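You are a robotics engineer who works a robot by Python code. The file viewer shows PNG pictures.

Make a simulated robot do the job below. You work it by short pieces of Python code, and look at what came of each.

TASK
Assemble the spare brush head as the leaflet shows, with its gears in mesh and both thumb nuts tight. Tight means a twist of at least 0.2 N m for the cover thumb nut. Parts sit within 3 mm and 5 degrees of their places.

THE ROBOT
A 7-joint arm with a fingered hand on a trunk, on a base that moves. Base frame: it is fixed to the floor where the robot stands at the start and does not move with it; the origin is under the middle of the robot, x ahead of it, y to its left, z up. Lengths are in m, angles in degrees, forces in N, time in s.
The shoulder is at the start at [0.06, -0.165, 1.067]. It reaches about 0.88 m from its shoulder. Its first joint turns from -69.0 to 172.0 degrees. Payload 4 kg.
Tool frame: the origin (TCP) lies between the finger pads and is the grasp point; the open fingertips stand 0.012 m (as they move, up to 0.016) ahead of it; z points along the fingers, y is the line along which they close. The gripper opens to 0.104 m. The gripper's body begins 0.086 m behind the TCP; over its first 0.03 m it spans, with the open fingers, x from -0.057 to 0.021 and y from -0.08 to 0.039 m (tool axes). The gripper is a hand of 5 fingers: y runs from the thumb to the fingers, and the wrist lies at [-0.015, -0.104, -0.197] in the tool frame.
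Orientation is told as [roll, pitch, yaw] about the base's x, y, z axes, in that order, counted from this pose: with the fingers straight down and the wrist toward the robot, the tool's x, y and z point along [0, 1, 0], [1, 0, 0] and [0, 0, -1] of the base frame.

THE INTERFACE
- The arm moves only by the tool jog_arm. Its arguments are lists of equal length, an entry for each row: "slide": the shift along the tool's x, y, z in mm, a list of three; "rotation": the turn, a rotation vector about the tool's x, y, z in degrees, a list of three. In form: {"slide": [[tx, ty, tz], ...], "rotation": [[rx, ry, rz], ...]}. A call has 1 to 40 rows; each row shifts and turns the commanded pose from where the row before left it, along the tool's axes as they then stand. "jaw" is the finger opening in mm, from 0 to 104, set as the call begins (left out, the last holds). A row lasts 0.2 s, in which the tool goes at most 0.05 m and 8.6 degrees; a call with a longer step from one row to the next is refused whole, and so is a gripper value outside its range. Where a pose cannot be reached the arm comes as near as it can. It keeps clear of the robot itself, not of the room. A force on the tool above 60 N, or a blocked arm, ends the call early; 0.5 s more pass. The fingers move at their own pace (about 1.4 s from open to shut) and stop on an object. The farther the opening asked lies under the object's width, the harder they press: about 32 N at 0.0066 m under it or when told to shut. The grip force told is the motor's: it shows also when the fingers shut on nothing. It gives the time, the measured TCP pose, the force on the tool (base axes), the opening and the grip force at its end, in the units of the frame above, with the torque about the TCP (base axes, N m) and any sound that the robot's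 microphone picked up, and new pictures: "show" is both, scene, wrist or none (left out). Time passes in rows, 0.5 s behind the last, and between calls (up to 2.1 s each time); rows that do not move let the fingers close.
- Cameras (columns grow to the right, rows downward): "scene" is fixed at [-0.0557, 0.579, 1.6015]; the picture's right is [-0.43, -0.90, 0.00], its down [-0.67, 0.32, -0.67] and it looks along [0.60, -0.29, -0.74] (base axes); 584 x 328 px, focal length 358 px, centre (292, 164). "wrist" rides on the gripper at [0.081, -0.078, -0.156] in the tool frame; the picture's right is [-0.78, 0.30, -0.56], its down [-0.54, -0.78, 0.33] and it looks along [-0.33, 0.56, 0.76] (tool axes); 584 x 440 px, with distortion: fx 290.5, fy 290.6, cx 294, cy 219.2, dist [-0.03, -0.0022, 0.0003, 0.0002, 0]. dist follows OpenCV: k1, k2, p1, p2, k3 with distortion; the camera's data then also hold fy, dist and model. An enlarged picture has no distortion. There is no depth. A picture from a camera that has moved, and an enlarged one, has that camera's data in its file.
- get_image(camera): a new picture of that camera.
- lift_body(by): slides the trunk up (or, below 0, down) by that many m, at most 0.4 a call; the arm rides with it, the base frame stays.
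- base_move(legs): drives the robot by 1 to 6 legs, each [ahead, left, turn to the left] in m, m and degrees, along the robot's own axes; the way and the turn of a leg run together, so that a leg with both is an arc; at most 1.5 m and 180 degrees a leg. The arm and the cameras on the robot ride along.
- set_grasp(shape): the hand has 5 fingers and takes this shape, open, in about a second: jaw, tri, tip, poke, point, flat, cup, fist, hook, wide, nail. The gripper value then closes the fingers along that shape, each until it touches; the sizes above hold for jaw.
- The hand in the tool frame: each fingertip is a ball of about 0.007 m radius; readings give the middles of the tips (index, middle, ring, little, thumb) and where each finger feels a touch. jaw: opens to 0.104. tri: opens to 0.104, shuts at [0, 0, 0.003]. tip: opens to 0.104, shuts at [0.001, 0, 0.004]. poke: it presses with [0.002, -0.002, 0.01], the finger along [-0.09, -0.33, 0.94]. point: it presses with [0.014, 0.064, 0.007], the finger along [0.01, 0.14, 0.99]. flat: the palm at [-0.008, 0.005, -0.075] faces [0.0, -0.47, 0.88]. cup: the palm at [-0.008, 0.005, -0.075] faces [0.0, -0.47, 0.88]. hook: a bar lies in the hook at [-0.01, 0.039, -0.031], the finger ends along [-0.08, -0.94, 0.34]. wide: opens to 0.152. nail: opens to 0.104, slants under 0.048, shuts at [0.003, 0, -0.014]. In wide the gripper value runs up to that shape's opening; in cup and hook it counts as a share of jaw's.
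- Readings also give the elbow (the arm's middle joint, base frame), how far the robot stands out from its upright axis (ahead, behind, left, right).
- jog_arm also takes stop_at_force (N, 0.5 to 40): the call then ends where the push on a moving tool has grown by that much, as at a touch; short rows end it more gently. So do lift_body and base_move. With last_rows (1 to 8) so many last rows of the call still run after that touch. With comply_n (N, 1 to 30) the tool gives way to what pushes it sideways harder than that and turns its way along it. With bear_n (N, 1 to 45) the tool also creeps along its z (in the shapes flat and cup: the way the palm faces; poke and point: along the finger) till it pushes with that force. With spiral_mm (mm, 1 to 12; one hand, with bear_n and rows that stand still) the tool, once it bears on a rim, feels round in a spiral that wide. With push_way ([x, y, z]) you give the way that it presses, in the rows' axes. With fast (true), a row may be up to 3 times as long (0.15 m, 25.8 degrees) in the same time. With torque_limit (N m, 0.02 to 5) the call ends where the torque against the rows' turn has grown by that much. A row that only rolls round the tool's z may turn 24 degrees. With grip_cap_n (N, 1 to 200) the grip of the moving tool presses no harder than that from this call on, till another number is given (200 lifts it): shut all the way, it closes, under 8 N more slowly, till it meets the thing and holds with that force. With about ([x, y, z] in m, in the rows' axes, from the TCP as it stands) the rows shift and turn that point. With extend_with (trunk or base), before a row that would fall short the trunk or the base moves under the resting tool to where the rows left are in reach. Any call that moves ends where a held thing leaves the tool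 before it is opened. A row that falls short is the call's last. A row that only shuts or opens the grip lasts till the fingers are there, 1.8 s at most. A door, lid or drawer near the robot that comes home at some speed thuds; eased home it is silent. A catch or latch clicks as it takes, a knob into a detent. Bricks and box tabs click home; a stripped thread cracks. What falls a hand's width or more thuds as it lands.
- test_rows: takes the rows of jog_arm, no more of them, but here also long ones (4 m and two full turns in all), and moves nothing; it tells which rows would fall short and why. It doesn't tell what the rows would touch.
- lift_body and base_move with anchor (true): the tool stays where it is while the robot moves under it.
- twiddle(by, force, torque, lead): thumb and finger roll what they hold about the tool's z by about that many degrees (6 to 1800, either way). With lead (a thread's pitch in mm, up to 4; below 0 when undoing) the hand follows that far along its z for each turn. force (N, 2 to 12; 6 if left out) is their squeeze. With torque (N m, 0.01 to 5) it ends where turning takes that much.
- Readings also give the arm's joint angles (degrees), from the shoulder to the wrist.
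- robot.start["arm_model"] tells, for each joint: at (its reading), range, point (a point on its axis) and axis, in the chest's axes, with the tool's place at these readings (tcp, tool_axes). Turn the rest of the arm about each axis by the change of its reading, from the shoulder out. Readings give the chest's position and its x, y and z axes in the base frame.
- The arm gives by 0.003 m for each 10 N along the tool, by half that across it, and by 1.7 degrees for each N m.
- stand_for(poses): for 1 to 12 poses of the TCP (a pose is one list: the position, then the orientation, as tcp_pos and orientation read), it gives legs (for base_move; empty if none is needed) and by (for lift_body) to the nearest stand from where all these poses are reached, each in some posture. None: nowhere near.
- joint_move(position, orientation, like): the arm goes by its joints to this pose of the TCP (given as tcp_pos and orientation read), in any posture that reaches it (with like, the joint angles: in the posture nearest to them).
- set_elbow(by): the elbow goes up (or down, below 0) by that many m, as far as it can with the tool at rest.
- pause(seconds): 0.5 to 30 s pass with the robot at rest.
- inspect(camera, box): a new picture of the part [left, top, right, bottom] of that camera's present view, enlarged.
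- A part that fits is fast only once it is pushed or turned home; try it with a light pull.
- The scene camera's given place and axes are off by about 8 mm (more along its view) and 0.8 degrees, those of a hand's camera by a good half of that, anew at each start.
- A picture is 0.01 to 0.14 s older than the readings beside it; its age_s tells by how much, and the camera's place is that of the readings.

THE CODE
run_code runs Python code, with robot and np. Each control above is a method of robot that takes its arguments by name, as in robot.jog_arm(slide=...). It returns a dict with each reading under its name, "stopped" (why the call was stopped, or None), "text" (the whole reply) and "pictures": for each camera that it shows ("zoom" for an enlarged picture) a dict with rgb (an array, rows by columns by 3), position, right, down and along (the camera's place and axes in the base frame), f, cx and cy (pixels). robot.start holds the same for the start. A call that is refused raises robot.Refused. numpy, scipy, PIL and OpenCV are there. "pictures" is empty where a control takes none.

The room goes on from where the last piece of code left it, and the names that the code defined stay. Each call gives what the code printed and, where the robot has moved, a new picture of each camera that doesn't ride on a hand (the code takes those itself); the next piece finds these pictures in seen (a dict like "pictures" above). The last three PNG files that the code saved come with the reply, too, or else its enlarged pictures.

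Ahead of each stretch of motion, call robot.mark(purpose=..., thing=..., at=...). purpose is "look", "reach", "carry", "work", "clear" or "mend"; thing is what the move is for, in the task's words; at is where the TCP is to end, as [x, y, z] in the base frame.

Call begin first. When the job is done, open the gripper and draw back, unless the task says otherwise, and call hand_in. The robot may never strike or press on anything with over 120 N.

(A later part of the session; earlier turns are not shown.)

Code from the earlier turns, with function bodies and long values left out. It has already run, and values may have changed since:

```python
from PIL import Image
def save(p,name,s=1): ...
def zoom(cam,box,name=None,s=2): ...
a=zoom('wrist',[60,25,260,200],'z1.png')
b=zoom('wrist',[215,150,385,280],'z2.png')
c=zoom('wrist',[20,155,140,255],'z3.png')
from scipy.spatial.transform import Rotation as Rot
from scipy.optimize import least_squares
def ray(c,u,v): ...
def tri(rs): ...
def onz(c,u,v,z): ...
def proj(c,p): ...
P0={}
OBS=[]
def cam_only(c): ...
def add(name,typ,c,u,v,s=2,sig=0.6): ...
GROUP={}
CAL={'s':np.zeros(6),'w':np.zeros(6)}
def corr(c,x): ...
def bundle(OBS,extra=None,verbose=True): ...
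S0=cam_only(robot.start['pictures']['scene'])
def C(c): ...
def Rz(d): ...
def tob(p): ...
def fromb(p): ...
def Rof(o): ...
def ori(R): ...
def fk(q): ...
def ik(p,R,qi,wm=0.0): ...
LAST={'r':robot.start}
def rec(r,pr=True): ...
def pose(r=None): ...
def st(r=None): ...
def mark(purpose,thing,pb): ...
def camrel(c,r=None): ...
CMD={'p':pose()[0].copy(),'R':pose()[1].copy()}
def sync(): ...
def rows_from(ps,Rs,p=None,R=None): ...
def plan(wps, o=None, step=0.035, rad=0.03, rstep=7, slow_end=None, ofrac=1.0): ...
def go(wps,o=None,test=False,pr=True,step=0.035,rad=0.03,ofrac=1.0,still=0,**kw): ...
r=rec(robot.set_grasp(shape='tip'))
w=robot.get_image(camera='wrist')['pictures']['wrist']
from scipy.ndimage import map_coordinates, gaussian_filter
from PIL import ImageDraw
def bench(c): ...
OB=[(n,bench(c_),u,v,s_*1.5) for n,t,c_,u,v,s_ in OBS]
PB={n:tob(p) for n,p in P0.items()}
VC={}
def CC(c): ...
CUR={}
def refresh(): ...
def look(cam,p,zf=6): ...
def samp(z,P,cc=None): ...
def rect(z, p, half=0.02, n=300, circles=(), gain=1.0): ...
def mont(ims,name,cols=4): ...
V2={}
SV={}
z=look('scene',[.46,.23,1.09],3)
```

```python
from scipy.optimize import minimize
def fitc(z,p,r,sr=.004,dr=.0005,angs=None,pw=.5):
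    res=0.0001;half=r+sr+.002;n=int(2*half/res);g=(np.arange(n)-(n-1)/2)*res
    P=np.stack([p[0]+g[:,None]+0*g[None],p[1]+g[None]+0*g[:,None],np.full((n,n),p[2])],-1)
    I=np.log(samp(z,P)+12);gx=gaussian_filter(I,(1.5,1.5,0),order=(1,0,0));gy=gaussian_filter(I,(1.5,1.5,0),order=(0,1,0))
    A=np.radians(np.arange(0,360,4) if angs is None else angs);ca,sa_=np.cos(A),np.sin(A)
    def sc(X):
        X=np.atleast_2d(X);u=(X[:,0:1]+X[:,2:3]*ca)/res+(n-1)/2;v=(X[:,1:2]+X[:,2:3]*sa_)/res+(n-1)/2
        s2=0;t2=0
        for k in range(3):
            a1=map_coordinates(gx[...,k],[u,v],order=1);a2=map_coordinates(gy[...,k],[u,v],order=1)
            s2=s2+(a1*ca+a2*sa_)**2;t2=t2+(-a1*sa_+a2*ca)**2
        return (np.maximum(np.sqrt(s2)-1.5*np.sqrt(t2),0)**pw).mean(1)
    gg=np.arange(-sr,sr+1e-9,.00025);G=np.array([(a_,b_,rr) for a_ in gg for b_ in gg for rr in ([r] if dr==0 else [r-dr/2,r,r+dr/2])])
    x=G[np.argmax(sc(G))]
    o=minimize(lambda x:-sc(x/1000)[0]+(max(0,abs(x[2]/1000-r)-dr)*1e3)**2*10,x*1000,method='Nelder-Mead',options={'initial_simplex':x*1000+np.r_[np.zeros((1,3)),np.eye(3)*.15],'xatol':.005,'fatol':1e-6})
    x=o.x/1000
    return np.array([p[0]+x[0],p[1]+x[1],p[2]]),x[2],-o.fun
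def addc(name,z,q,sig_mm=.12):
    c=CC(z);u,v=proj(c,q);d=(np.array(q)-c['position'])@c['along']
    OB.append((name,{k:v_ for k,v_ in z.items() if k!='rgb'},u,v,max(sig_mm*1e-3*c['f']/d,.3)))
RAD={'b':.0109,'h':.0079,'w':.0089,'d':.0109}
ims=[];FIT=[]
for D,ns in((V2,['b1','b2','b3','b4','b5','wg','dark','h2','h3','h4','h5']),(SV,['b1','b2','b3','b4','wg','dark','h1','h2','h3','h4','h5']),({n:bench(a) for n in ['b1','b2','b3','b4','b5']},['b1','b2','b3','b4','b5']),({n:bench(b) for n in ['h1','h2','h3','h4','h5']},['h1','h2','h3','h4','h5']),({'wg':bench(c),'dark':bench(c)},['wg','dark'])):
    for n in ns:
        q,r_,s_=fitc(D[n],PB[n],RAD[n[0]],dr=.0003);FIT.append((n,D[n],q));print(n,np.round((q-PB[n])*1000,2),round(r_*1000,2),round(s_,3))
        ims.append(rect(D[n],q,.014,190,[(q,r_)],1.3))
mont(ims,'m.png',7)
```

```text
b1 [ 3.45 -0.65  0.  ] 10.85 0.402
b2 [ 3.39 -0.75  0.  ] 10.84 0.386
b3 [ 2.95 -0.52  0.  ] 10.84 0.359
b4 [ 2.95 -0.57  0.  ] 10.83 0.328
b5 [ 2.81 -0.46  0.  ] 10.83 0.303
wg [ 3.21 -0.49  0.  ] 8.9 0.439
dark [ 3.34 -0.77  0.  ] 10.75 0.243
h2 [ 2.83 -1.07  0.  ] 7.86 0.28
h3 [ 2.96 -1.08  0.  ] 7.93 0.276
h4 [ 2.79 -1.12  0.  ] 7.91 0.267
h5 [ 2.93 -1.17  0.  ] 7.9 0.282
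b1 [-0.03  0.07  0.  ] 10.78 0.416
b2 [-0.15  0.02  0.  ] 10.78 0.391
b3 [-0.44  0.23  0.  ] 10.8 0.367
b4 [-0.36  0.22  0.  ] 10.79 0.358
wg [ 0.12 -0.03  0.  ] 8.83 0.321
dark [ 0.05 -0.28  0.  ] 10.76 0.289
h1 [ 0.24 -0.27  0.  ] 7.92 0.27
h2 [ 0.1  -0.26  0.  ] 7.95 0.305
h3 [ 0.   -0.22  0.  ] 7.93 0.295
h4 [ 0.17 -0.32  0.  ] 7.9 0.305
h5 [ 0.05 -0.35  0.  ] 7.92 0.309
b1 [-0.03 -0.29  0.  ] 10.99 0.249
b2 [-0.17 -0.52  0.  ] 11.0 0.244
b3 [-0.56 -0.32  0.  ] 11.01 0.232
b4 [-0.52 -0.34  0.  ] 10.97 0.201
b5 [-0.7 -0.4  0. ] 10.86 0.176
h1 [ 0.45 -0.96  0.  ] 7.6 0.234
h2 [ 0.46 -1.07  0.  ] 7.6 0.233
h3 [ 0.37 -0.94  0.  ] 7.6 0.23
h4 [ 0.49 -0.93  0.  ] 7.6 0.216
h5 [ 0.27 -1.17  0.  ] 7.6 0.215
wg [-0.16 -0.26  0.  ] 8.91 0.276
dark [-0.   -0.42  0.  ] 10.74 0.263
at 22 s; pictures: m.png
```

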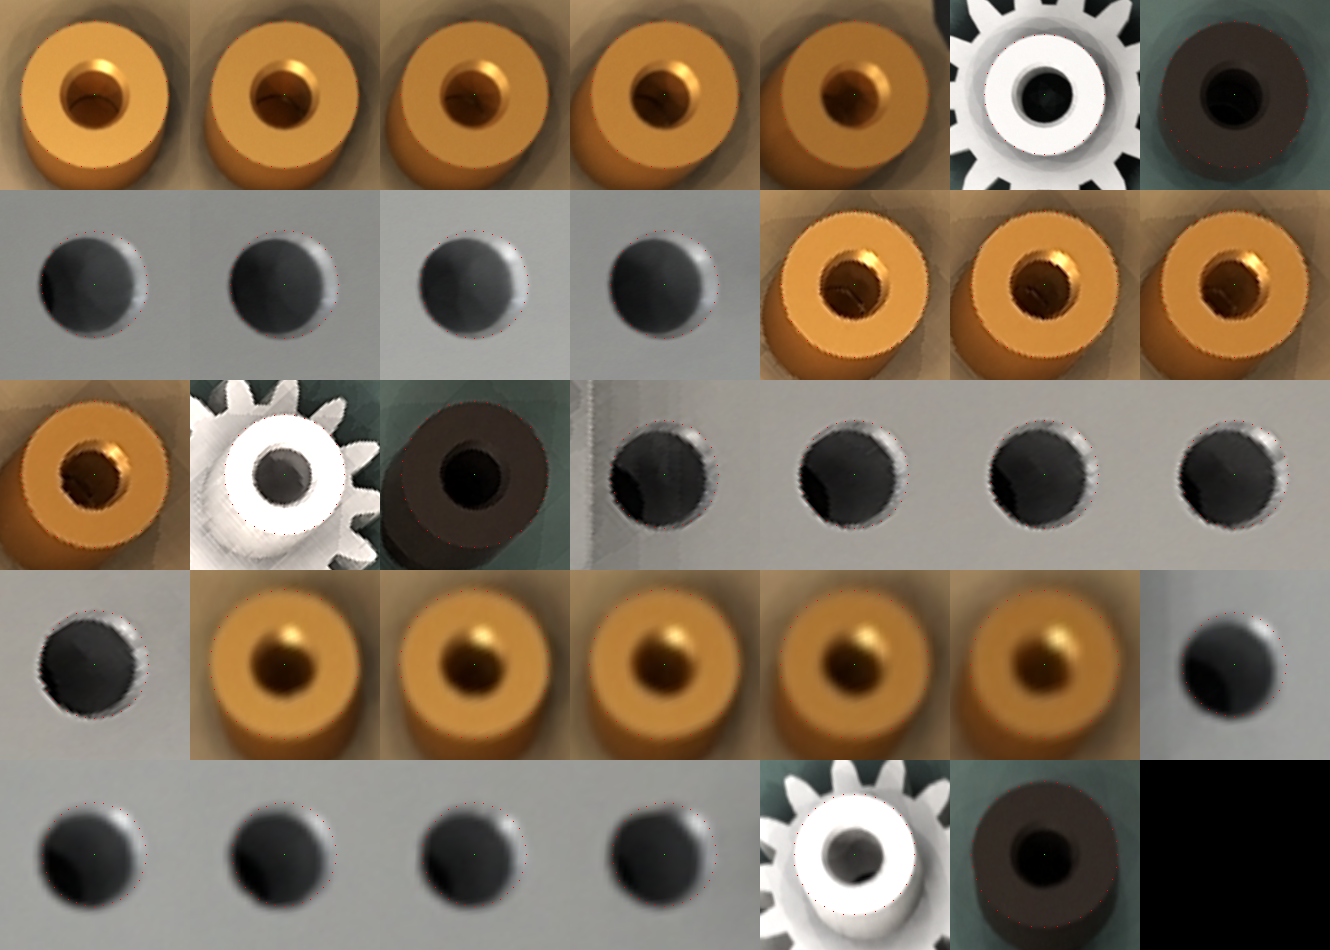

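```python
fitnames={n for n,_,_ in FIT}
OB=[o for o in OB if o[0] not in fitnames]
for n,z,q in FIT: addc(n,z,q,.3 if (z['f']<1100 and z['typ']=='w') else .12)
def bundle(verbose=True,sv=(.06,.0004),show=None):
    cnt={}
    for o in OB: cnt.setdefault(o[0],set()).add(o[1]['view'])
    ob=[o for o in OB if len(cnt[o[0]])>1 or o[0] in GROUP]
    names=sorted({o[0] for o in ob});groups=sorted({GROUP[n] for n in names if n in GROUP});views=sorted({o[1]['view'] for o in ob if o[1]['typ']=='w'})
    ip=np.array([names.index(o[0]) for o in ob]);iv=np.array([views.index(o[1]['view'])+1 if o[1]['typ']=='w' else 0 for o in ob]);it=np.array([o[1]['typ']=='w' for o in ob]).astype(int)
    Rm=np.array([np.stack([o[1]['right'],o[1]['down'],o[1]['along']],1) for o in ob]);U,_,Vt=np.linalg.svd(Rm);Rm=U@Vt
    pos=np.array([o[1]['position'] for o in ob]);F=np.array([o[1]['f'] for o in ob]);cxy=np.array([[o[1]['cx'],o[1]['cy']] for o in ob]);uv=np.array([[o[2],o[3]] for o in ob]);sg=np.array([o[4] for o in ob])
    gi=np.array([(i,groups.index(GROUP[n])) for i,n in enumerate(names) if n in GROUP])
    nv=len(views);N=len(names)
    x0=np.concatenate([CAL['s'],CAL['w']]+[VC.get(v,np.zeros(6)) for v in views]+[PB[n] for n in names]+[[np.mean([PB[n][2] for n in names if GROUP.get(n)==g]) for g in groups]])
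    def f(x):
        cal=x[:12].reshape(2,6);vc=np.r_[np.zeros((1,6)),x[12:12+6*nv].reshape(nv,6)];P=x[12+6*nv:12+6*nv+3*N].reshape(N,3);gz=x[12+6*nv+3*N:]
        q=np.einsum('nji,nj->ni',Rm,P[ip]-pos)
        q=np.einsum('nji,nj->ni',Rot.from_rotvec(cal[:,:3]).as_matrix()[it],q-cal[it,3:])
        q=np.einsum('nji,nj->ni',Rot.from_rotvec(vc[:,:3]).as_matrix()[iv],q-vc[iv,3:])
        e=(cxy+F[:,None]*q[:,:2]/q[:,2:]-uv)/sg[:,None]
        e=np.sign(e)*np.sqrt(2*4*(np.sqrt(1+e*e/4)-1))
        return np.concatenate([e.ravel(),cal[0,:3]/np.radians(.6),cal[0,3:]/[.006,.006,.012],cal[1,:3]/np.radians(.35),cal[1,3:]/[.0035,.0035,.006],(vc[1:,:3]/np.radians(sv[0])).ravel(),(vc[1:,3:]/sv[1]).ravel(),(P[gi[:,0],2]-gz[gi[:,1]])/.0001]+[np.atleast_1d(fn(dict(zip(names,P)))) for fn in EXTRA])
    s=least_squares(f,x0,x_scale=.01,method='lm');x=s.x
    CAL['s']=x[:6];CAL['w']=x[6:12]
    for i,v in enumerate(views):VC[v]=x[12+6*i:18+6*i]
    cov=np.linalg.inv(s.jac.T@s.jac);sd_=np.sqrt(np.diag(cov))
    for i,n in enumerate(names):PB[n]=x[12+6*nv+3*i:15+6*nv+3*i].copy()
    if verbose:
        print('cost',round(s.cost,1),'n',len(s.fun)-len(x),'scene',np.degrees(x[:3]),x[3:6]*1000,'\nwrist',np.degrees(x[6:9]),x[9:12]*1000,'sd',np.degrees(sd_[6:9]),sd_[9:12]*1000)
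        for v in views:print(v,np.round(np.degrees(VC[v][:3]),2),np.round(VC[v][3:]*1000,2))
        for i,n in enumerate(names):
            if show is None or n in show:print(n,np.round(PB[n]*1000,1),np.round(sd_[12+6*nv+3*i:15+6*nv+3*i]*1000,1))
        e=s.fun[:2*len(ob)].reshape(-1,2);print('outliers',[(o[0],o[1]['typ'],np.round(x_,1)) for o,x_ in zip(ob,e) if np.abs(x_).max()>2.2])
    return s
EXTRA=[]
s=bundle()
```

```text
cost 14.9 n 84 scene [-0.5701  0.7799 -0.4399] [-0.8356  0.3877 -7.3933] 
wrist [ 0.1069 -0.1783  0.3038] [-2.1954 -2.4811 -0.1674] sd [0.2218 0.1722 0.2231] [2.783  2.464  4.4551]
(np.float64(0.1153), np.float64(0.3268), np.float64(1.3603)) [ 0.02 -0.    0.07] [ 0.08 -0.11  0.02]
(np.float64(0.2273), np.float64(0.4364), np.float64(1.2334)) [-0.02 -0.   -0.07] [-0.11  0.08 -0.02]
b1 [565.7 304.5 882.9] [3.7 3.1 5.6]
b2 [565.6 252.9 882.9] [3.8 3.3 5.6]
b3 [565.4 201.3 882.9] [3.9 3.5 5.6]
b4 [565.3 149.7 882.9] [4.  3.8 5.6]
b5 [565.2  98.1 882.9] [4.2 4.  5.6]
br1 [703.3 305.3 943.1] [4.4 3.4 5.3]
br2 [703.4 253.9 943.1] [4.5 3.6 5.3]
br3 [703.3 202.7 943.1] [4.6 3.8 5.3]
br4 [702.6 151.7 943.1] [4.7 4.1 5.3]
br5 [702.5 100.8 943.1] [4.8 4.3 5.3]
c0 [569.8 -34.4 876.3] [4.9 5.  6.3]
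c1 [569.7 -83.7 876.3] [5.1 5.3 6.3]
c2 [ 569.7 -118.3  876.3] [5.2 5.5 6.3]
dark [478.8 275.  873.5] [3.4 3.1 5.6]
g1top [634.8 304.7 920.6] [4.1 3.3 5.4]
g2top [634.9 253.1 920.6] [4.2 3.5 5.4]
g3top [634.8 201.7 920.6] [4.3 3.7 5.4]
g4top [634.6 150.2 920.6] [4.4 3.9 5.4]
g5top [633.8  99.3 920.6] [4.5 4.1 5.4]
h1 [441.1 -14.5 874.4] [4.1 4.5 5.8]
h2 [440.8 -49.2 874.4] [4.2 4.7 5.8]
h3 [440.8 -83.9 874.4] [4.3 4.8 5.8]
h4 [ 440.6 -118.6  874.4] [4.5 5.  5.8]
h5 [ 440.6 -153.3  874.3] [4.6 5.2 5.8]
nut2 [775.5  45.5 867.1] [6.1 5.  6.4]
postA [415.9  47.8 904.8] [3.8 4.1 5.8]
postB [466.5  48.  904.8] [4.  4.2 5.8]
postC [416.3  20.8 904.8] [3.9 4.3 5.8]
postD [466.3  20.3 904.8] [4.1 4.3 5.8]
scr1 [476.2  59.4 863.4] [4.1 4.2 6.1]
scr2 [404.9  59.8 863.4] [3.8 4.1 6.1]
scr3 [ 404.3 -258.9  863.4] [5.  6.1 6.1]
stud [440.3  37.  921.3] [4.1 4.5 6.3]
traycorner [733.1 340.  874.7] [4.8 3.4 5.6]
traycorner2 [535.6 340.3 874.7] [3.5 2.9 5.6]
traycorner3 [732.4  62.4 874.7] [5.5 4.6 5.6]
traycorner4 [535.3  63.1 874.7] [4.2 4.2 5.6]
wg [394.9 325.4 874.7] [2.9 2.7 5.6]
outliers []
at 22 s; pictures: none, as the robot has not moved
```

```python
def tips(r=None):
    r=r or LAST['r'];p,R=pose(r);return [p+R@np.array(t) for t in r['fingertips']]
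def ov(z,balls=(),pts=(),rings=(),s=2,gain=1.0):
    c=CC(z);im=Image.fromarray(np.clip(z['rgb']*float(gain),0,255).astype(np.uint8));im=im.resize((int(im.width*s),int(im.height*s)),Image.LANCZOS);d=ImageDraw.Draw(im)
    for p,r in balls:
        o=c['position'];v=np.array(p)-o;L=np.linalg.norm(v);v/=L;e1=np.cross(v,[0,0,1.]);e1/=np.linalg.norm(e1);e2=np.cross(v,e1)
        for a_ in np.radians(np.arange(0,360,8)):
            u=proj(c,p+r*(e1*np.cos(a_)+e2*np.sin(a_)))*s;d.ellipse([u[0]-1,u[1]-1,u[0]+1,u[1]+1],fill=(255,0,0))
        u=proj(c,p)*s;d.ellipse([u[0]-2,u[1]-2,u[0]+2,u[1]+2],fill=(255,0,0))
    for p in pts:
        u=proj(c,p)*s;d.ellipse([u[0]-2,u[1]-2,u[0]+2,u[1]+2],fill=(0,255,0))
    for p,r in rings:
        for a_ in np.radians(np.arange(0,360,8)):
            u=proj(c,np.array(p)+r*np.array([np.cos(a_),np.sin(a_),0]))*s;d.ellipse([u[0]-1,u[1]-1,u[0]+1,u[1]+1],fill=(0,255,255))
    return im
T=tips();ims=[]
for cam in('wrist','scene'):
    for t in(T[0],T[4]):
        z=look(cam,t);ims.append(ov(z,[(t,.007)],s=1.2,gain=1.3))
mont(ims,'m.png',2)
```

```text
at 25 s; pictures: m.png
```

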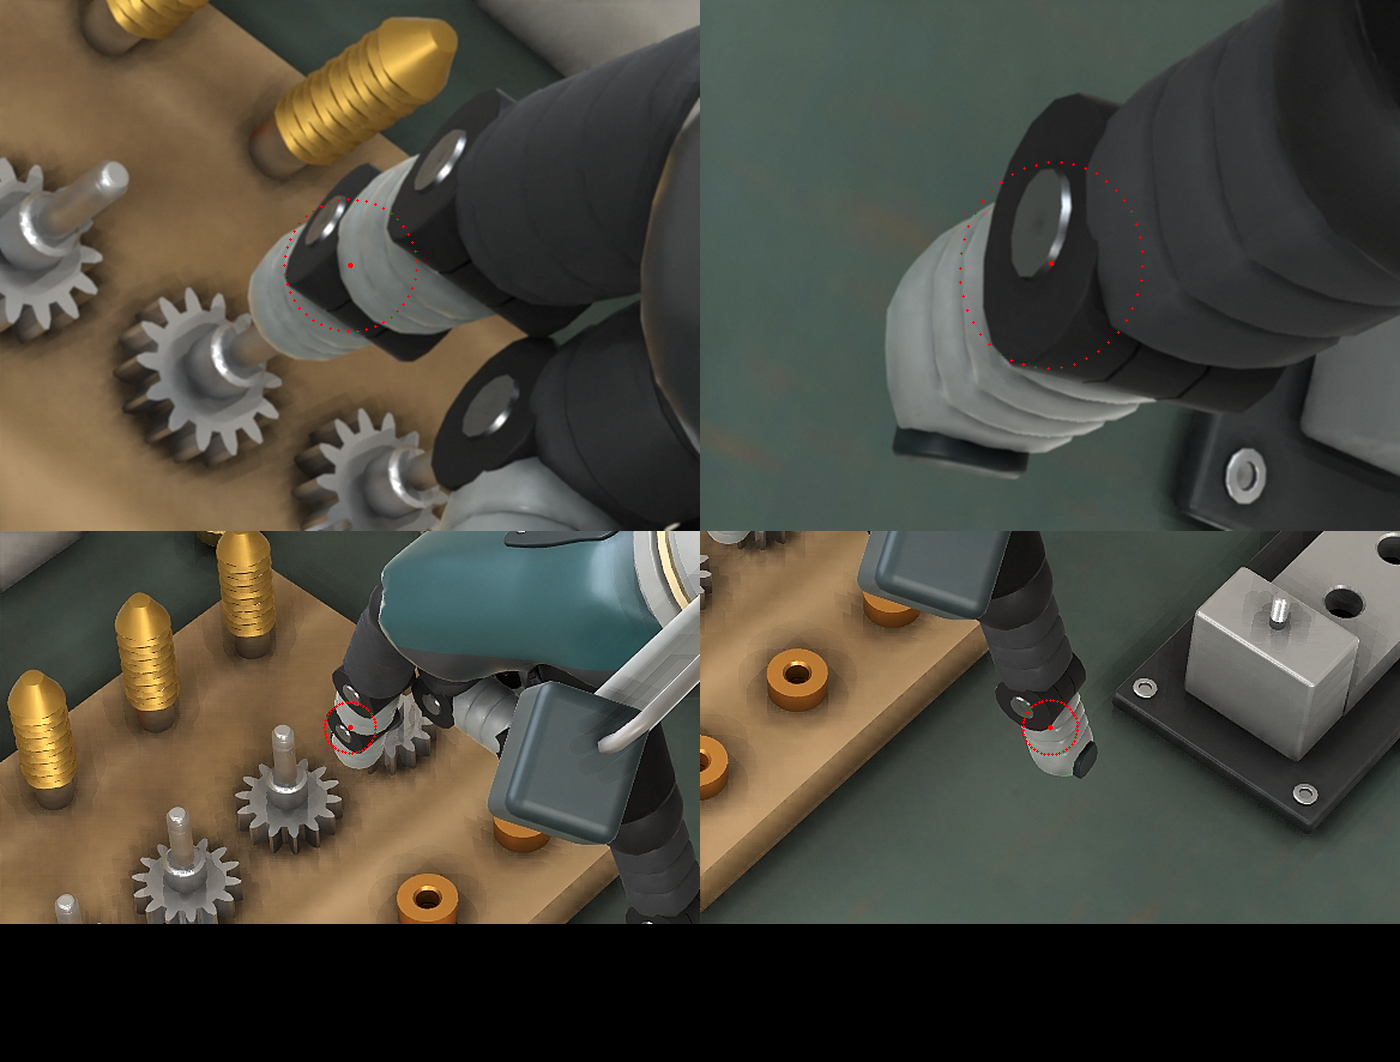

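```python
ZT={(cam,k):look(cam,T[k]) for cam in('wrist','scene') for k in(0,4)}
px={('wrist',0):(313,295),('wrist',4):(279,350),('scene',0):(357,212),('scene',4):(360,219)}
for k in(0,4):
    p,e=tri([ray(CC(ZT[cam,k]),px[cam,k][0]/1.2,px[cam,k][1]/1.2) for cam in('wrist','scene')]);print(k,(p-T[k])*1000,e)
for k in(0,4):
    n='tipA%d'%k;PB[n]=T[k].copy()
    for cam in('wrist','scene'):
        OB.append((n,{a_:b_ for a_,b_ in ZT[cam,k].items() if a_!='rgb'},px[cam,k][0]/1.2,px[cam,k][1]/1.2,7 if cam=='wrist' else 2.5))
    EXTRA.append(lambda P,n=n,t=T[k].copy():(P[n]-t)/.0007)
s=bundle(show=['b5','b1','h1','h5','wg','tipA0','tipA4','dark'])
mont([ov(ZT[cam,k],[(T[k],.007)],s=1.2,gain=1.3) for cam in('wrist','scene') for k in(0,4)],'m.png',2)
```

```text
0 [-3.4614  1.2024 -3.0921] [np.float64(0.3), np.float64(0.3)]
4 [-7.3259  5.1625  2.4635] [np.float64(0.2), np.float64(0.2)]
cost 19.2 n 92 scene [-0.5102  0.4417 -0.5176] [ 0.8017 -3.5881 -7.1519] 
wrist [ 0.3956 -0.2988  0.2066] [ 2.2417 -4.7171  4.2765] sd [0.1717 0.1401 0.1681] [0.9203 1.0995 1.9095]
(np.float64(0.1153), np.float64(0.3268), np.float64(1.3603)) [ 0.05 -0.03  0.09] [-0.01 -0.27 -0.14]
(np.float64(0.2273), np.float64(0.4364), np.float64(1.2334)) [-0.04  0.02 -0.08] [0.04 0.2  0.16]
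b1 [573.7 301.9 879.8] [1.6 1.2 2.6]
b5 [574.   93.8 879.8] [1.8 1.7 2.6]
dark [486.2 271.7 870.1] [1.3 1.2 2.7]
h1 [449.4 -20.3 870.6] [1.7 2.1 2.9]
h5 [ 449.6 -160.1  870.6] [2.  2.7 2.9]
tipA0 [ 516.9  229.8 1077. ] [0.6 0.6 0.7]
tipA4 [ 399.2  229.6 1076.8] [0.6 0.6 0.7]
wg [401.3 322.2 871.1] [1.1 1.1 2.7]
outliers []
at 27 s; pictures: m.png
```

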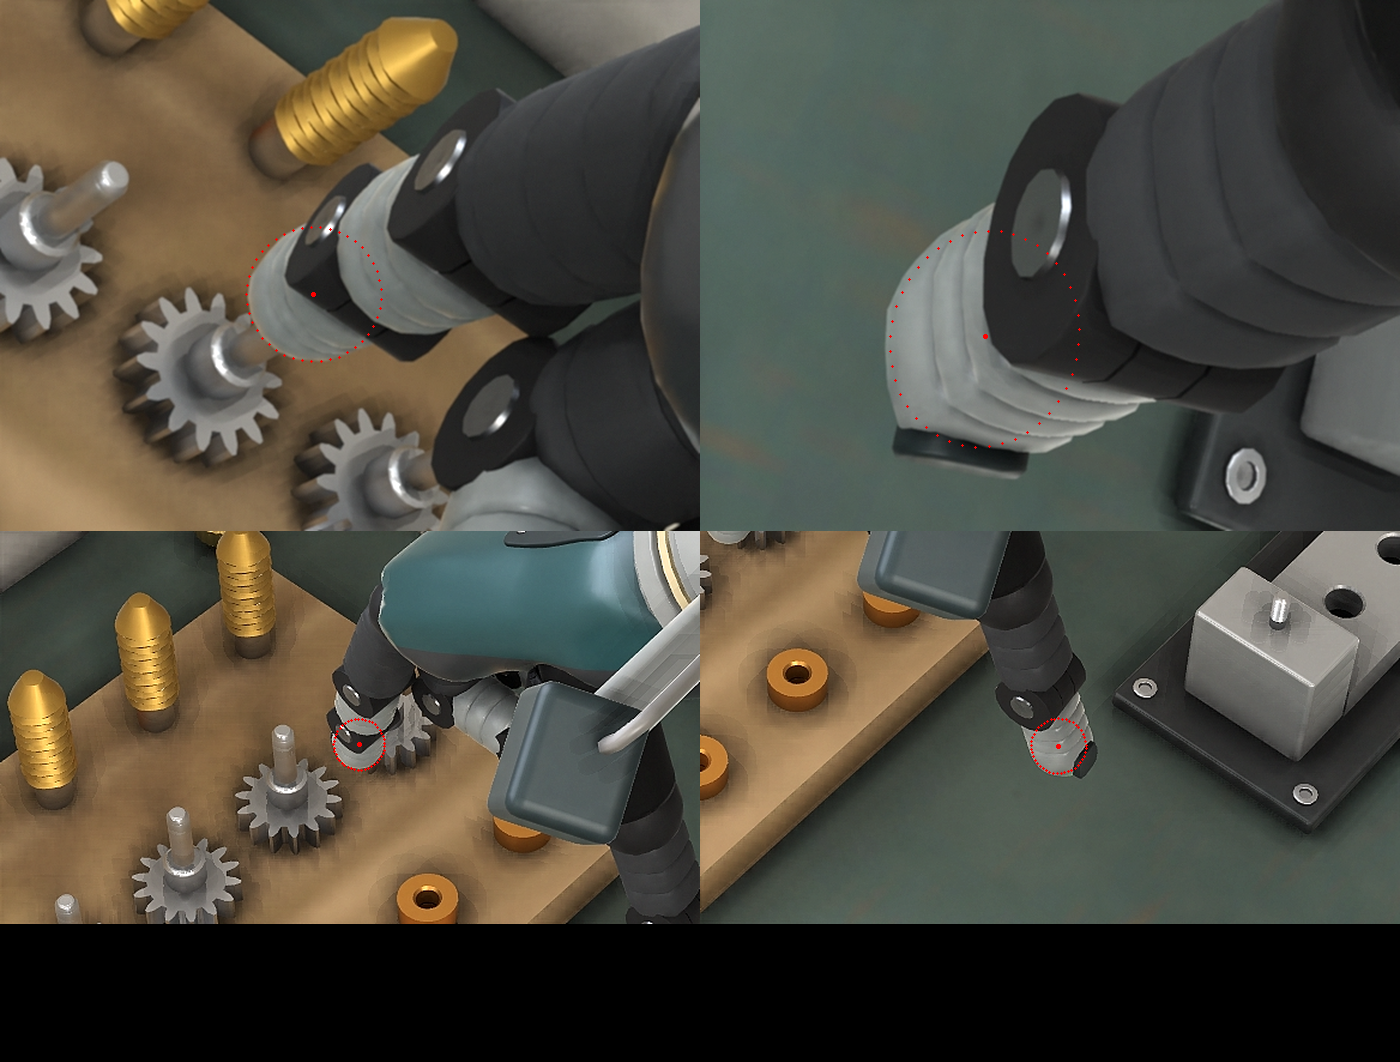

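```python
mark('reach','bushing',[.574,.094,.881])
r=go([[.574,.094,.97],[.574,.094,.915]],[0,0,0],jaw=40,rad=.05);print(r['fingertips'],r['joint angles'],tob(r['elbow']))
refresh();print(camrel({k:fromb(CUR['wrist'][k]) for k in('position','along','right')}))
T=tips()
z=look('wrist',pose()[0]-[0,0,.015],2.5);ov(z,[(T[0],.007),(T[4],.007)],rings=[(PB['b5'],.011)],gain=1.2).save('z1.png')
z=look('scene',pose()[0]-[0,0,.015],5);ov(z,[(T[0],.007),(T[4],.007)],rings=[(PB['b5'],.011)],gain=1.2).save('z2.png')
save(CUR['wrist'],'w.png',2)
```

```text
t30.0 p [572.9  95.8 913.7] o [-0.1 -0.1  0.3] F [0.6 0.5 0.6] T [-0.04 -0.01 -0.01] w 0.0398 ff 0.0 stop: None {"joints allow a turn about the tool's z of": [120.0, -40.0]}
[[-0.0007, 0.0262, 0.0038], [-0.0088, -0.0041, -0.0471], [-0.0252, -0.0074, -0.0552], [-0.0375, -0.0082, -0.0611], [-0.0002, -0.0278, 0.0029]] [91.0, 55.1, -123.0, 113.1, 32.8, -50.1, 87.5] [ 0.3187 -0.1523  1.2719]
(array([ 0.0798, -0.0773, -0.1544]), array([-0.3343,  0.554 ,  0.7624]), array([-0.7776,  0.2949, -0.5553]))
at 30 s; pictures: scene, z1.png, z2.png, w.png
```

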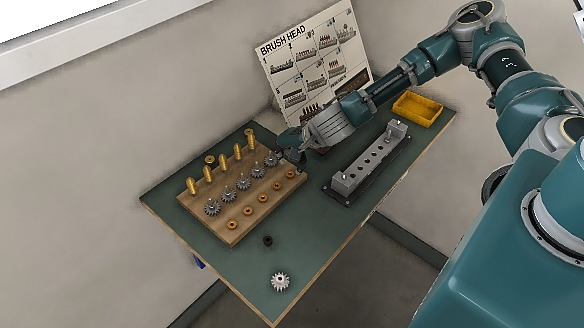

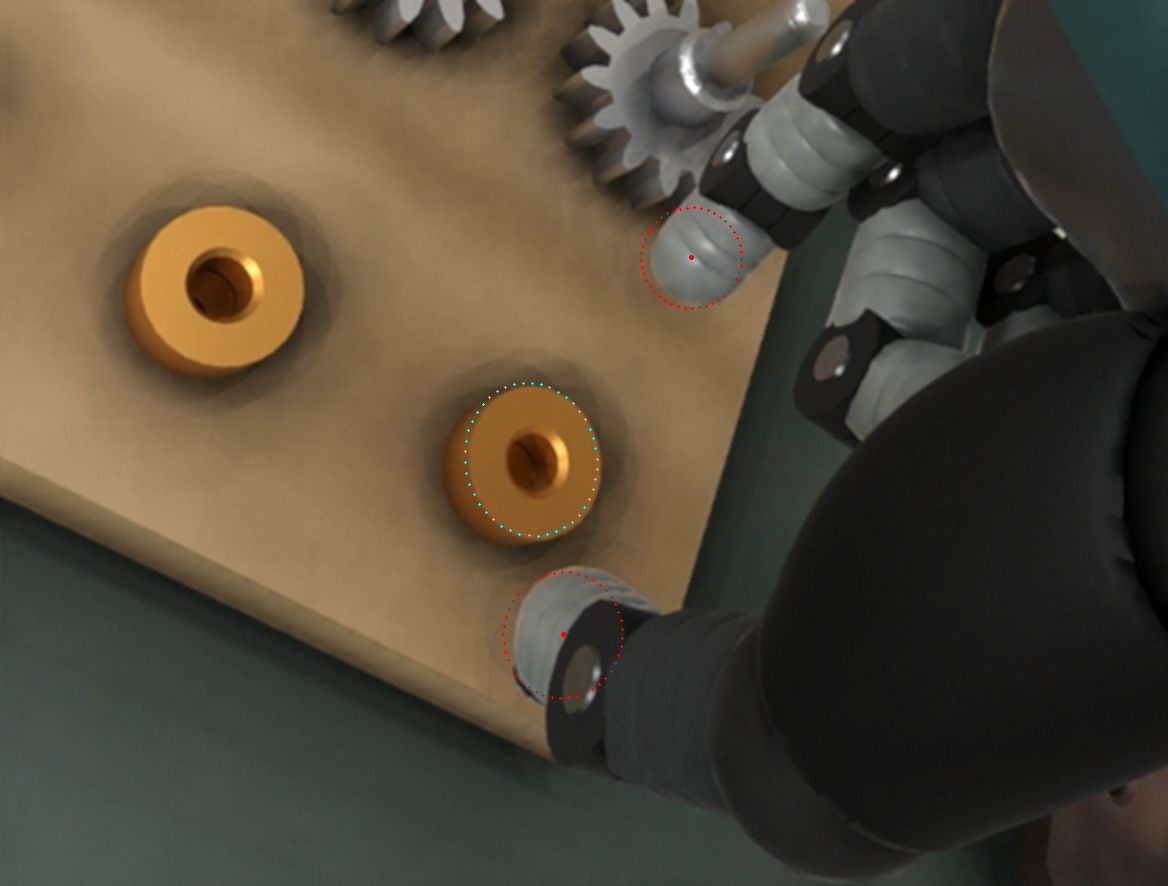

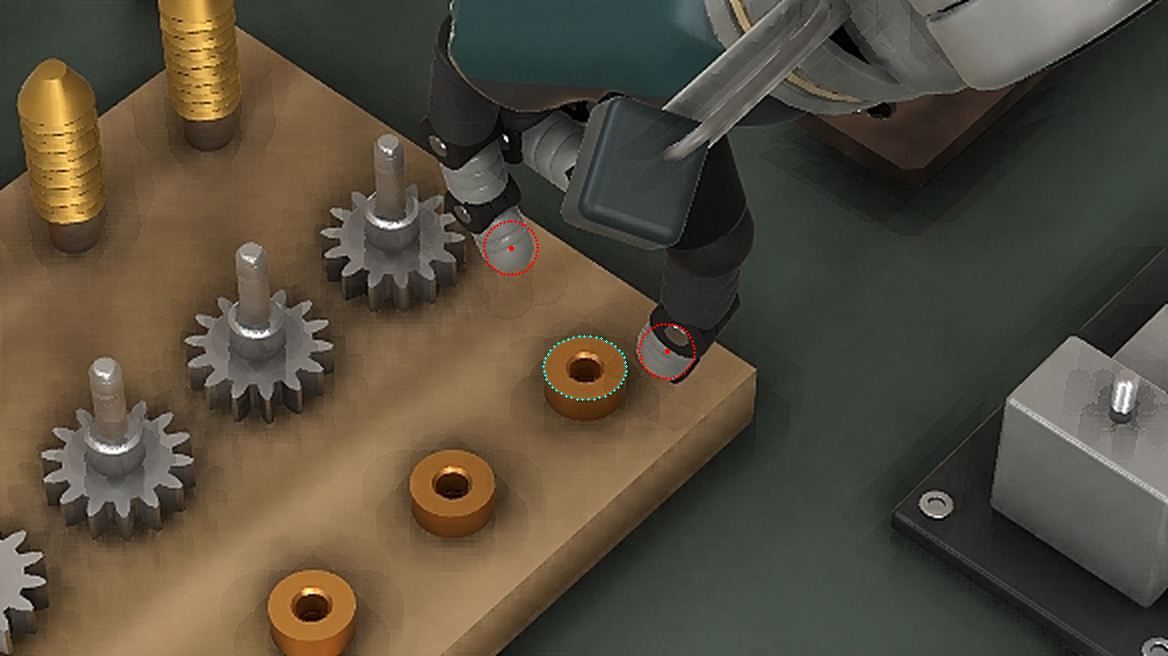

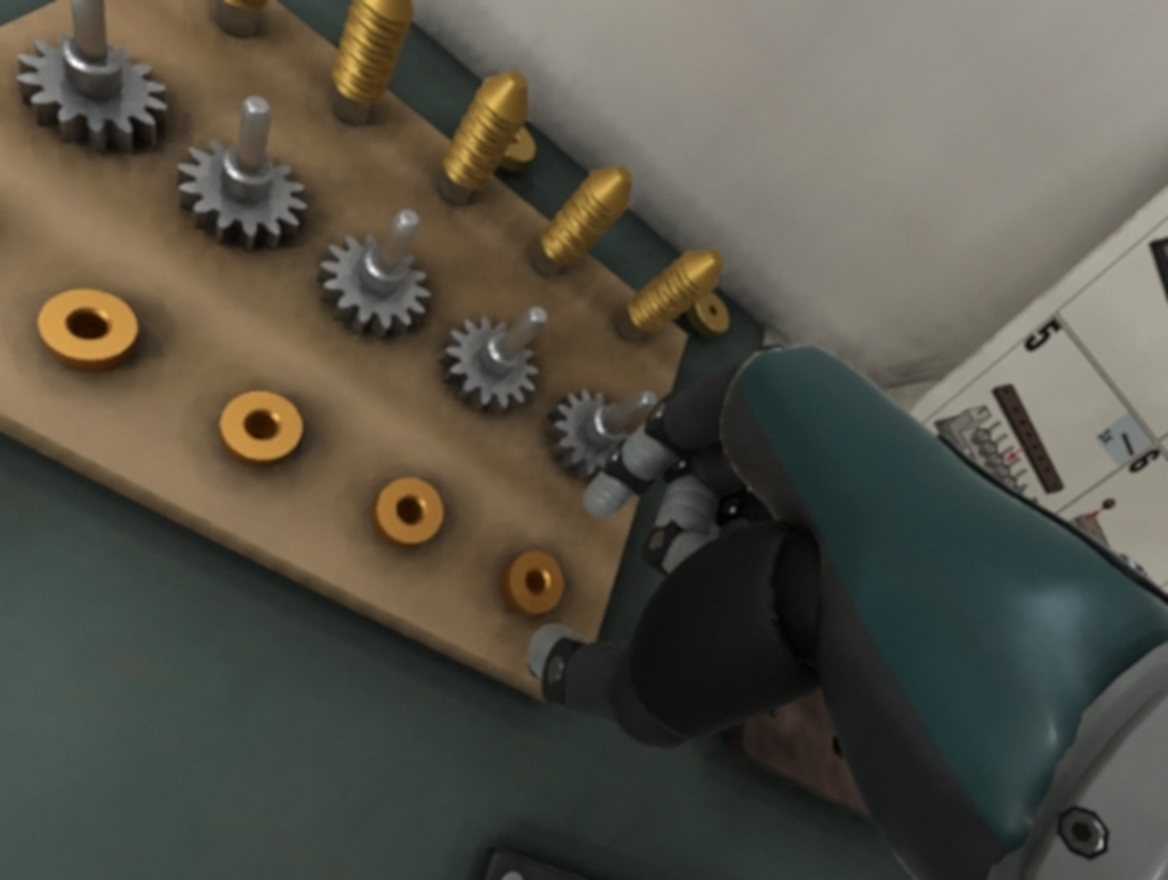

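```python
def meas(ns,cam='wrist',add_=True,sr=.002,show=True,rad=None):
    ims=[];out={}
    for n in ns:
        z=look(cam,PB[n],6 if cam=='scene' else 5);q,r_,s_=fitc(z,PB[n],(rad or RAD)[n[0]],sr=sr,dr=.0003);out[n]=q
        print(n,np.round((q-PB[n])*1000,2),round(r_*1000,2),round(s_,3));ims.append(rect(z,q,.016,280,[(q,r_)],1.2))
        if add_: addc(n,z,q)
    if show: mont(ims,'m.png',5)
    return out
RAD={'b':.011,'h':.008,'w':.009,'d':.011}
meas(['b2','b3','b4','b5'])
z=look('scene',PB['b5']);q,r_,s_=fitc(z,PB['b5'],.011,sr=.002);addc('b5',z,q)
s=bundle(show=['b5','b1','h1','h5','wg','tipA0','tipA4','dark'])
print(CUR['wrist']['position']-V2['b1']['position'])
ZT={(cam,k):look(cam,T[k]) for cam in('wrist','scene') for k in(0,4)}
mont([ov(ZT[cam,k],[(T[k],.007)],s=1.2,gain=1.3) for cam in('wrist','scene') for k in(0,4)],'m2.png',2)
```

```text
b2 [-0.01 -0.18  0.  ] 11.07 0.499
b3 [-0.02 -0.47  0.  ] 11.06 0.51
b4 [-0.09 -0.6   0.  ] 11.05 0.462
b5 [-0.13 -0.74  0.  ] 11.02 0.343
cost 20.0 n 102 scene [-0.4559  0.5073 -0.4895] [ 0.0908 -2.9439 -6.5502] 
wrist [ 0.372  -0.2289  0.2214] [ 1.8222 -4.8715  4.1701] sd [0.1109 0.0943 0.1561] [0.7273 0.8546 1.8525]
(np.float64(0.1153), np.float64(0.3268), np.float64(1.3603)) [ 0.05 -0.03  0.1 ] [-0.03 -0.3  -0.19]
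(np.float64(0.2273), np.float64(0.4364), np.float64(1.2334)) [-0.05  0.03 -0.08] [0.19 0.29 0.17]
(np.float64(0.3857), np.float64(0.3562), np.float64(1.0678)) [ 0.01 -0.01 -0.02] [-0.13 -0.06  0.04]
b1 [573.4 301.6 880.4] [1.  1.  1.8]
b5 [573.6  93.8 880.4] [1.1 1.2 1.8]
dark [486.1 271.5 870.7] [1.  1.  1.9]
h1 [449.  -20.  871.5] [1.2 1.4 2.1]
h5 [ 449.1 -159.7  871.5] [1.5 1.6 2.1]
tipA0 [ 516.9  229.7 1077. ] [0.6 0.6 0.7]
tipA4 [ 399.2  229.6 1076.8] [0.6 0.6 0.7]
wg [401.3 322.  871.6] [0.9 1.  1.9]
outliers []
[ 0.114  -0.1361 -0.1656]
at 30 s; pictures: m.png, m2.png
```

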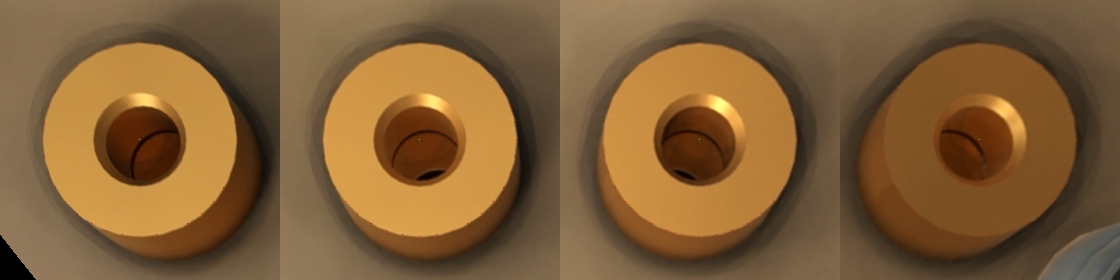

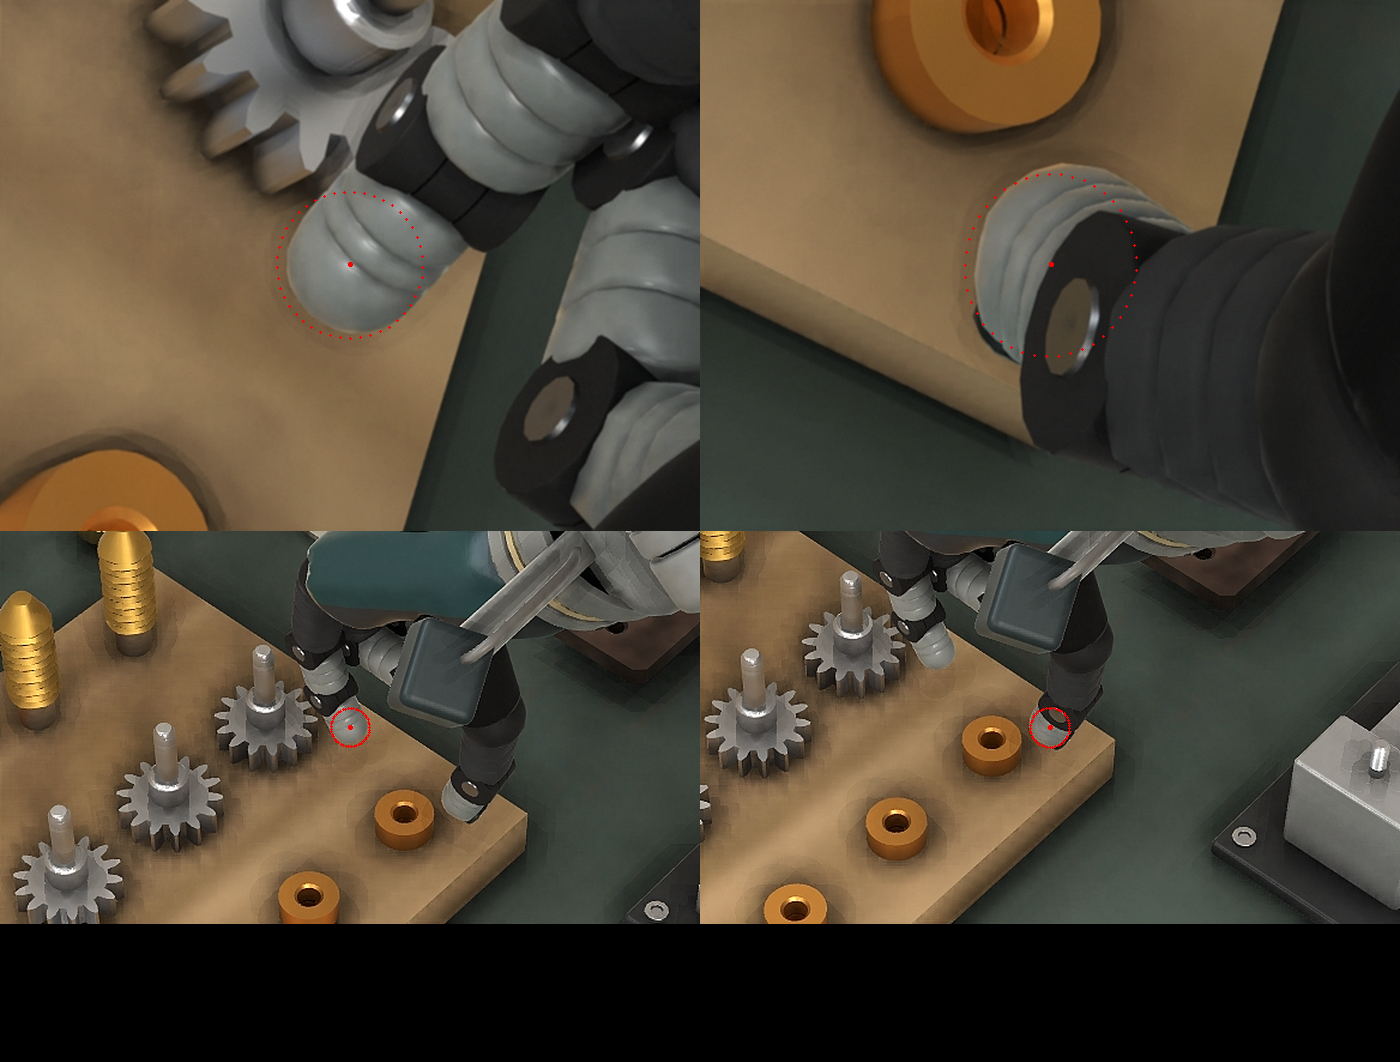

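```python
REL=[(np.array([0.0801,-0.0777,-0.1536]),np.array([-0.3304,0.5574,0.7617]),np.array([-0.7758,0.2992,-0.5555])),
(np.array([0.081,-0.0791,-0.1531]),np.array([-0.3351,0.5556,0.7609]),np.array([-0.7752,0.2965,-0.5579])),
(np.array([0.082,-0.0779,-0.1544]),np.array([-0.3339,0.5543,0.7624]),np.array([-0.7774,0.2953,-0.5553])),
(np.array([0.0798,-0.0773,-0.1544]),np.array([-0.3343,0.554,0.7624]),np.array([-0.7776,0.2949,-0.5553]))]
def orth(M):U,_,Vt=np.linalg.svd(M);return U@Vt
def setrel():
    global RP,RR
    RP=np.mean([x[0] for x in REL],0);al=np.mean([x[1] for x in REL],0);ri=np.mean([x[2] for x in REL],0);RR=orth(np.stack([ri,np.cross(al,ri),al],1))
setrel()
def tp(c=None):
    c=c or CUR['wrist'];R=orth(np.stack([c['right'],c['down'],c['along']],1))@RR.T
    return c['position']-R@RP,R
def fix(pr=True,setcmd=True):
    refresh();p,R=tp();REL.append(camrel({k:fromb(CUR['wrist'][k]) for k in('position','along','right')}))
    if pr:print('true',np.round(p*1000,2),np.round(ori(R),2),'-cmd',np.round((p-CMD['p'])*1000,2))
    if setcmd:CMD['p'],CMD['R']=p.copy(),R.copy()
    return p
def tips(r=None):
    r=r or LAST['r'];p,R=tp();return [p+R@np.array(t) for t in r['fingertips']]
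def steps(ds,pr=True,rots=None,**kw):
    # ds: list of bench-frame shifts (m)
    ps=CMD['p']+np.cumsum(np.array(ds,float),0);Rs=[CMD['R']]*len(ds) if rots is None else [Rz(a_)@CMD['R'] for a_ in np.cumsum(rots)]
    sl,ro=rows_from(ps,Rs);r=rec(robot.jog_arm(slide=sl,rotation=ro,**kw),pr)
    if r['stopped']:sync()
    else:CMD['p'],CMD['R']=ps[-1].copy(),Rs[-1].copy()
    return r
p,R=tp();print(p,ori(R));CMD['p'],CMD['R']=p,R
tgt=PB['b5']+[.0008,.0005,0]
r=go([[tgt[0],tgt[1],.8875]],[0,0,0],jaw=34)
r=steps([[0,0,-.0005]]*16,stop_at_force=1.5);print(r['text'])
fix();T=tips()
z=look('wrist',CMD['p'],4);ov(z,[(T[0],.007),(T[4],.007)],rings=[(PB['b5'],.011)],gain=1.3).save('z1.png')
z=look('scene',CMD['p'],6);ov(z,[(T[0],.007),(T[4],.007)],rings=[(PB['b5'],.011)],gain=1.3).save('z2.png')
```

```text
[0.5732 0.0948 0.9141] [-0.0659 -0.064   0.1583]
t31.0 p [575.4  95.1 887. ] o [-0.2 -0.1  0.2] F [0.  0.5 1.1] T [ 0.01 -0.03  0.  ] w 0.0316 ff 0.2 stop: None {"joints allow a turn about the tool's z of": [120.0, -40.0]}
t33.1 p [575.   94.3 884.7] o [-0.1 -0.1  0.2] F [-0.2  0.4  0.5] T [ 0.02 -0.01 -0.01] w 0.0318 ff 0.1 stop: stopped in row 8: the force on the tool changed by as much as was asked; the commanded pose now lies on the row's line, as far along as the tool got {"joints allow a turn about the tool's z of": [120.0, -40.0], 'stopped in row 8': "the force on the tool changed by as much as was asked; the commanded pose now lies on the row's line, as far along as the tool got"}
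clock: 33.1
tcp_pos: [0.4913, 0.3132, 0.8847]
orientation: [-0.1, -0.1, 23.4]
wrist_force: [-0.4, 0.3, 0.5]
torque: [0.02, 0.0, -0.01]
gripper_width: 0.0318
finger_force: 0.1
shape: tip
fingertips: [[0.0001, 0.0249, 0.004], [-0.0088, -0.0041, -0.0471], [-0.0252, -0.0074, -0.0552], [-0.0364, -0.0079, -0.0625], [-0.0007, -0.0248, 0.0033]]
joint angles: [86.3, 53.7, -122.2, 110.1, 28.8, -48.7, 89.9]
elbow: [0.353, -0.0037, 1.2542]
joints allow a turn about the tool's z of: [120.0, -40.0]
trunk travel left (down, up): [-0.776, 0.134]
robot x, y, heading: [-0.0641, 0.2759, 23.9]
stands out: [0.574, 0.24, 0.24, 0.511]
chest position: [-0.0635, 0.2735, 1.2827]
chest axes: [[0.9158, 0.4016, -0.0023], [-0.4016, 0.9158, 0.0029], [0.0033, -0.0017, 1.0]]
stopped in row 8: the force on the tool changed by as much as was asked; the commanded pose now lies on the row's line, as far along as the tool got
true [573.6   93.63 884.95] [-0.08 -0.01  0.16] -cmd [-1.36 -0.69  0.25]
at 33 s; pictures: scene, z1.png, z2.png
```

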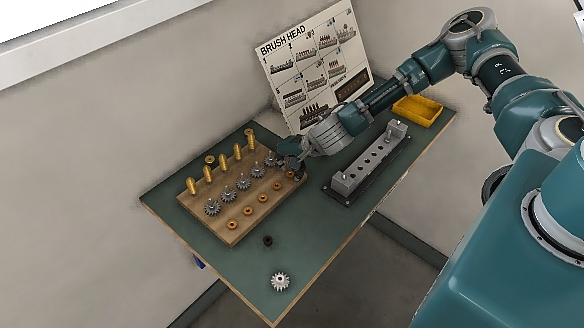

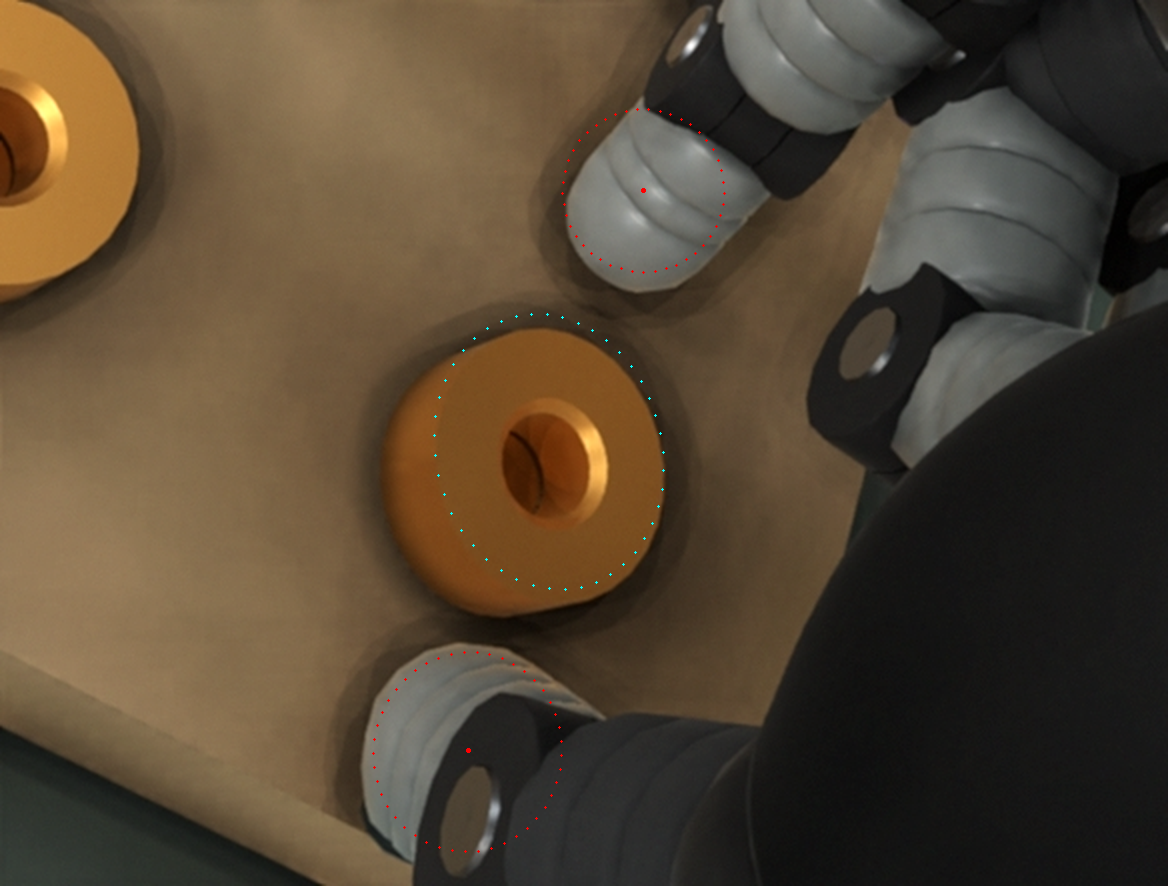

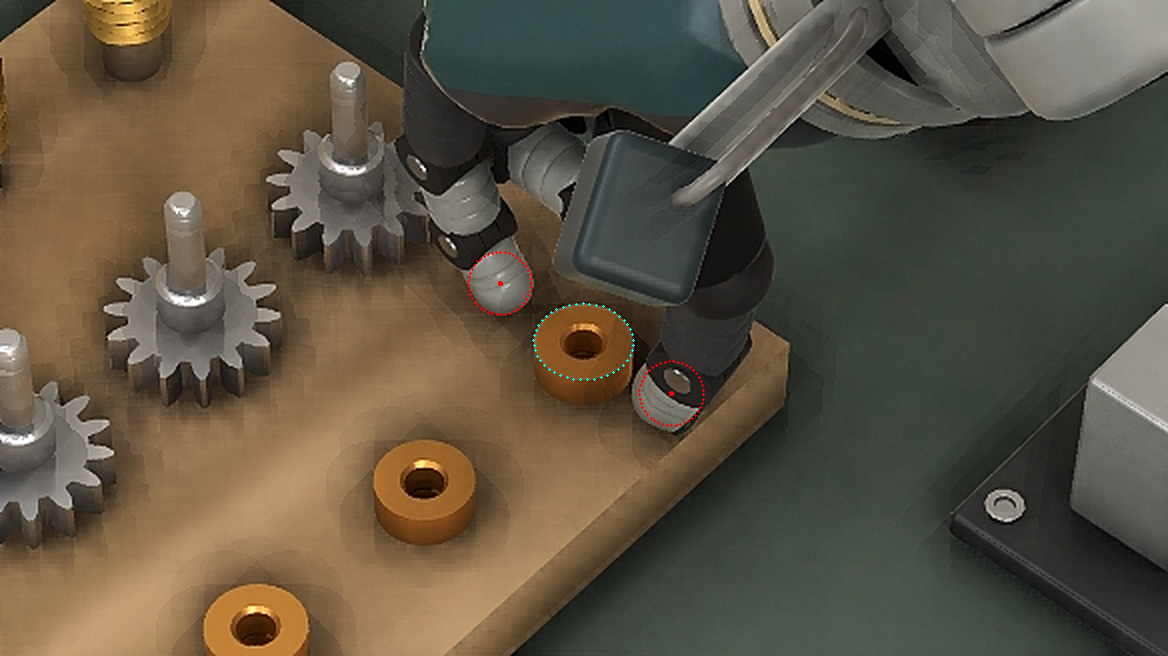

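```python
z=look('wrist',PB['b5'],5);q,r_,s_=fitc(z,PB['b5'],.011,sr=.002);print(q,r_)
c_=CC(z);vd=(q-c_['position']);az=np.degrees(np.arctan2(-vd[1],-vd[0]))
for h in(.007,.008,.009):
    q2,r2,s2=fitc(z,q-[0,0,h],.011,sr=.0015,dr=0.00001,angs=np.arange(az-70,az+70,3));print(h,np.round((q2-q)*1000,2),s2)
r=steps([[0,0,-.0005]]*10,stop_at_force=3);print(r['fingertips']);fix();
```

```text
[0.5726 0.0933 0.8804] 0.010948759491782176
0.007 [-0.58  0.8  -7.  ] 0.25640512420890244
0.008 [-0.22  0.39 -8.  ] 0.2582557930907154
0.009 [ 0.12 -0.02 -9.  ] 0.2606919340996844
t34.7 p [575.5  94.4 884.6] o [-0.1 -0.2  0.2] F [0.4 0.  2.4] T [-0.01 -0.06 -0.01] w 0.0321 ff 0.1 stop: stopped in row 5: the force on the tool changed by as much as was asked; the commanded pose now lies on the row's line, as far along as the tool got {'touch': [[0.0025, 0.0268, 0.0135], None, None, None, None], "joints allow a turn about the tool's z of": [120.0, -40.0], 'stopped in row 5': "the force on the tool changed by as much as was asked; the commanded pose now lies on the row's line, as far along as the tool got"}
[[0.0001, 0.0249, 0.004], [-0.0088, -0.0041, -0.0471], [-0.0252, -0.0074, -0.0552], [-0.0364, -0.0079, -0.0625], [-0.0007, -0.0248, 0.0033]]
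true [574.05  93.74 884.75] [-0.08 -0.08  0.16] -cmd [-1.48 -0.66  0.15]
at 35 s; pictures: scene, 098_zoom.png
```

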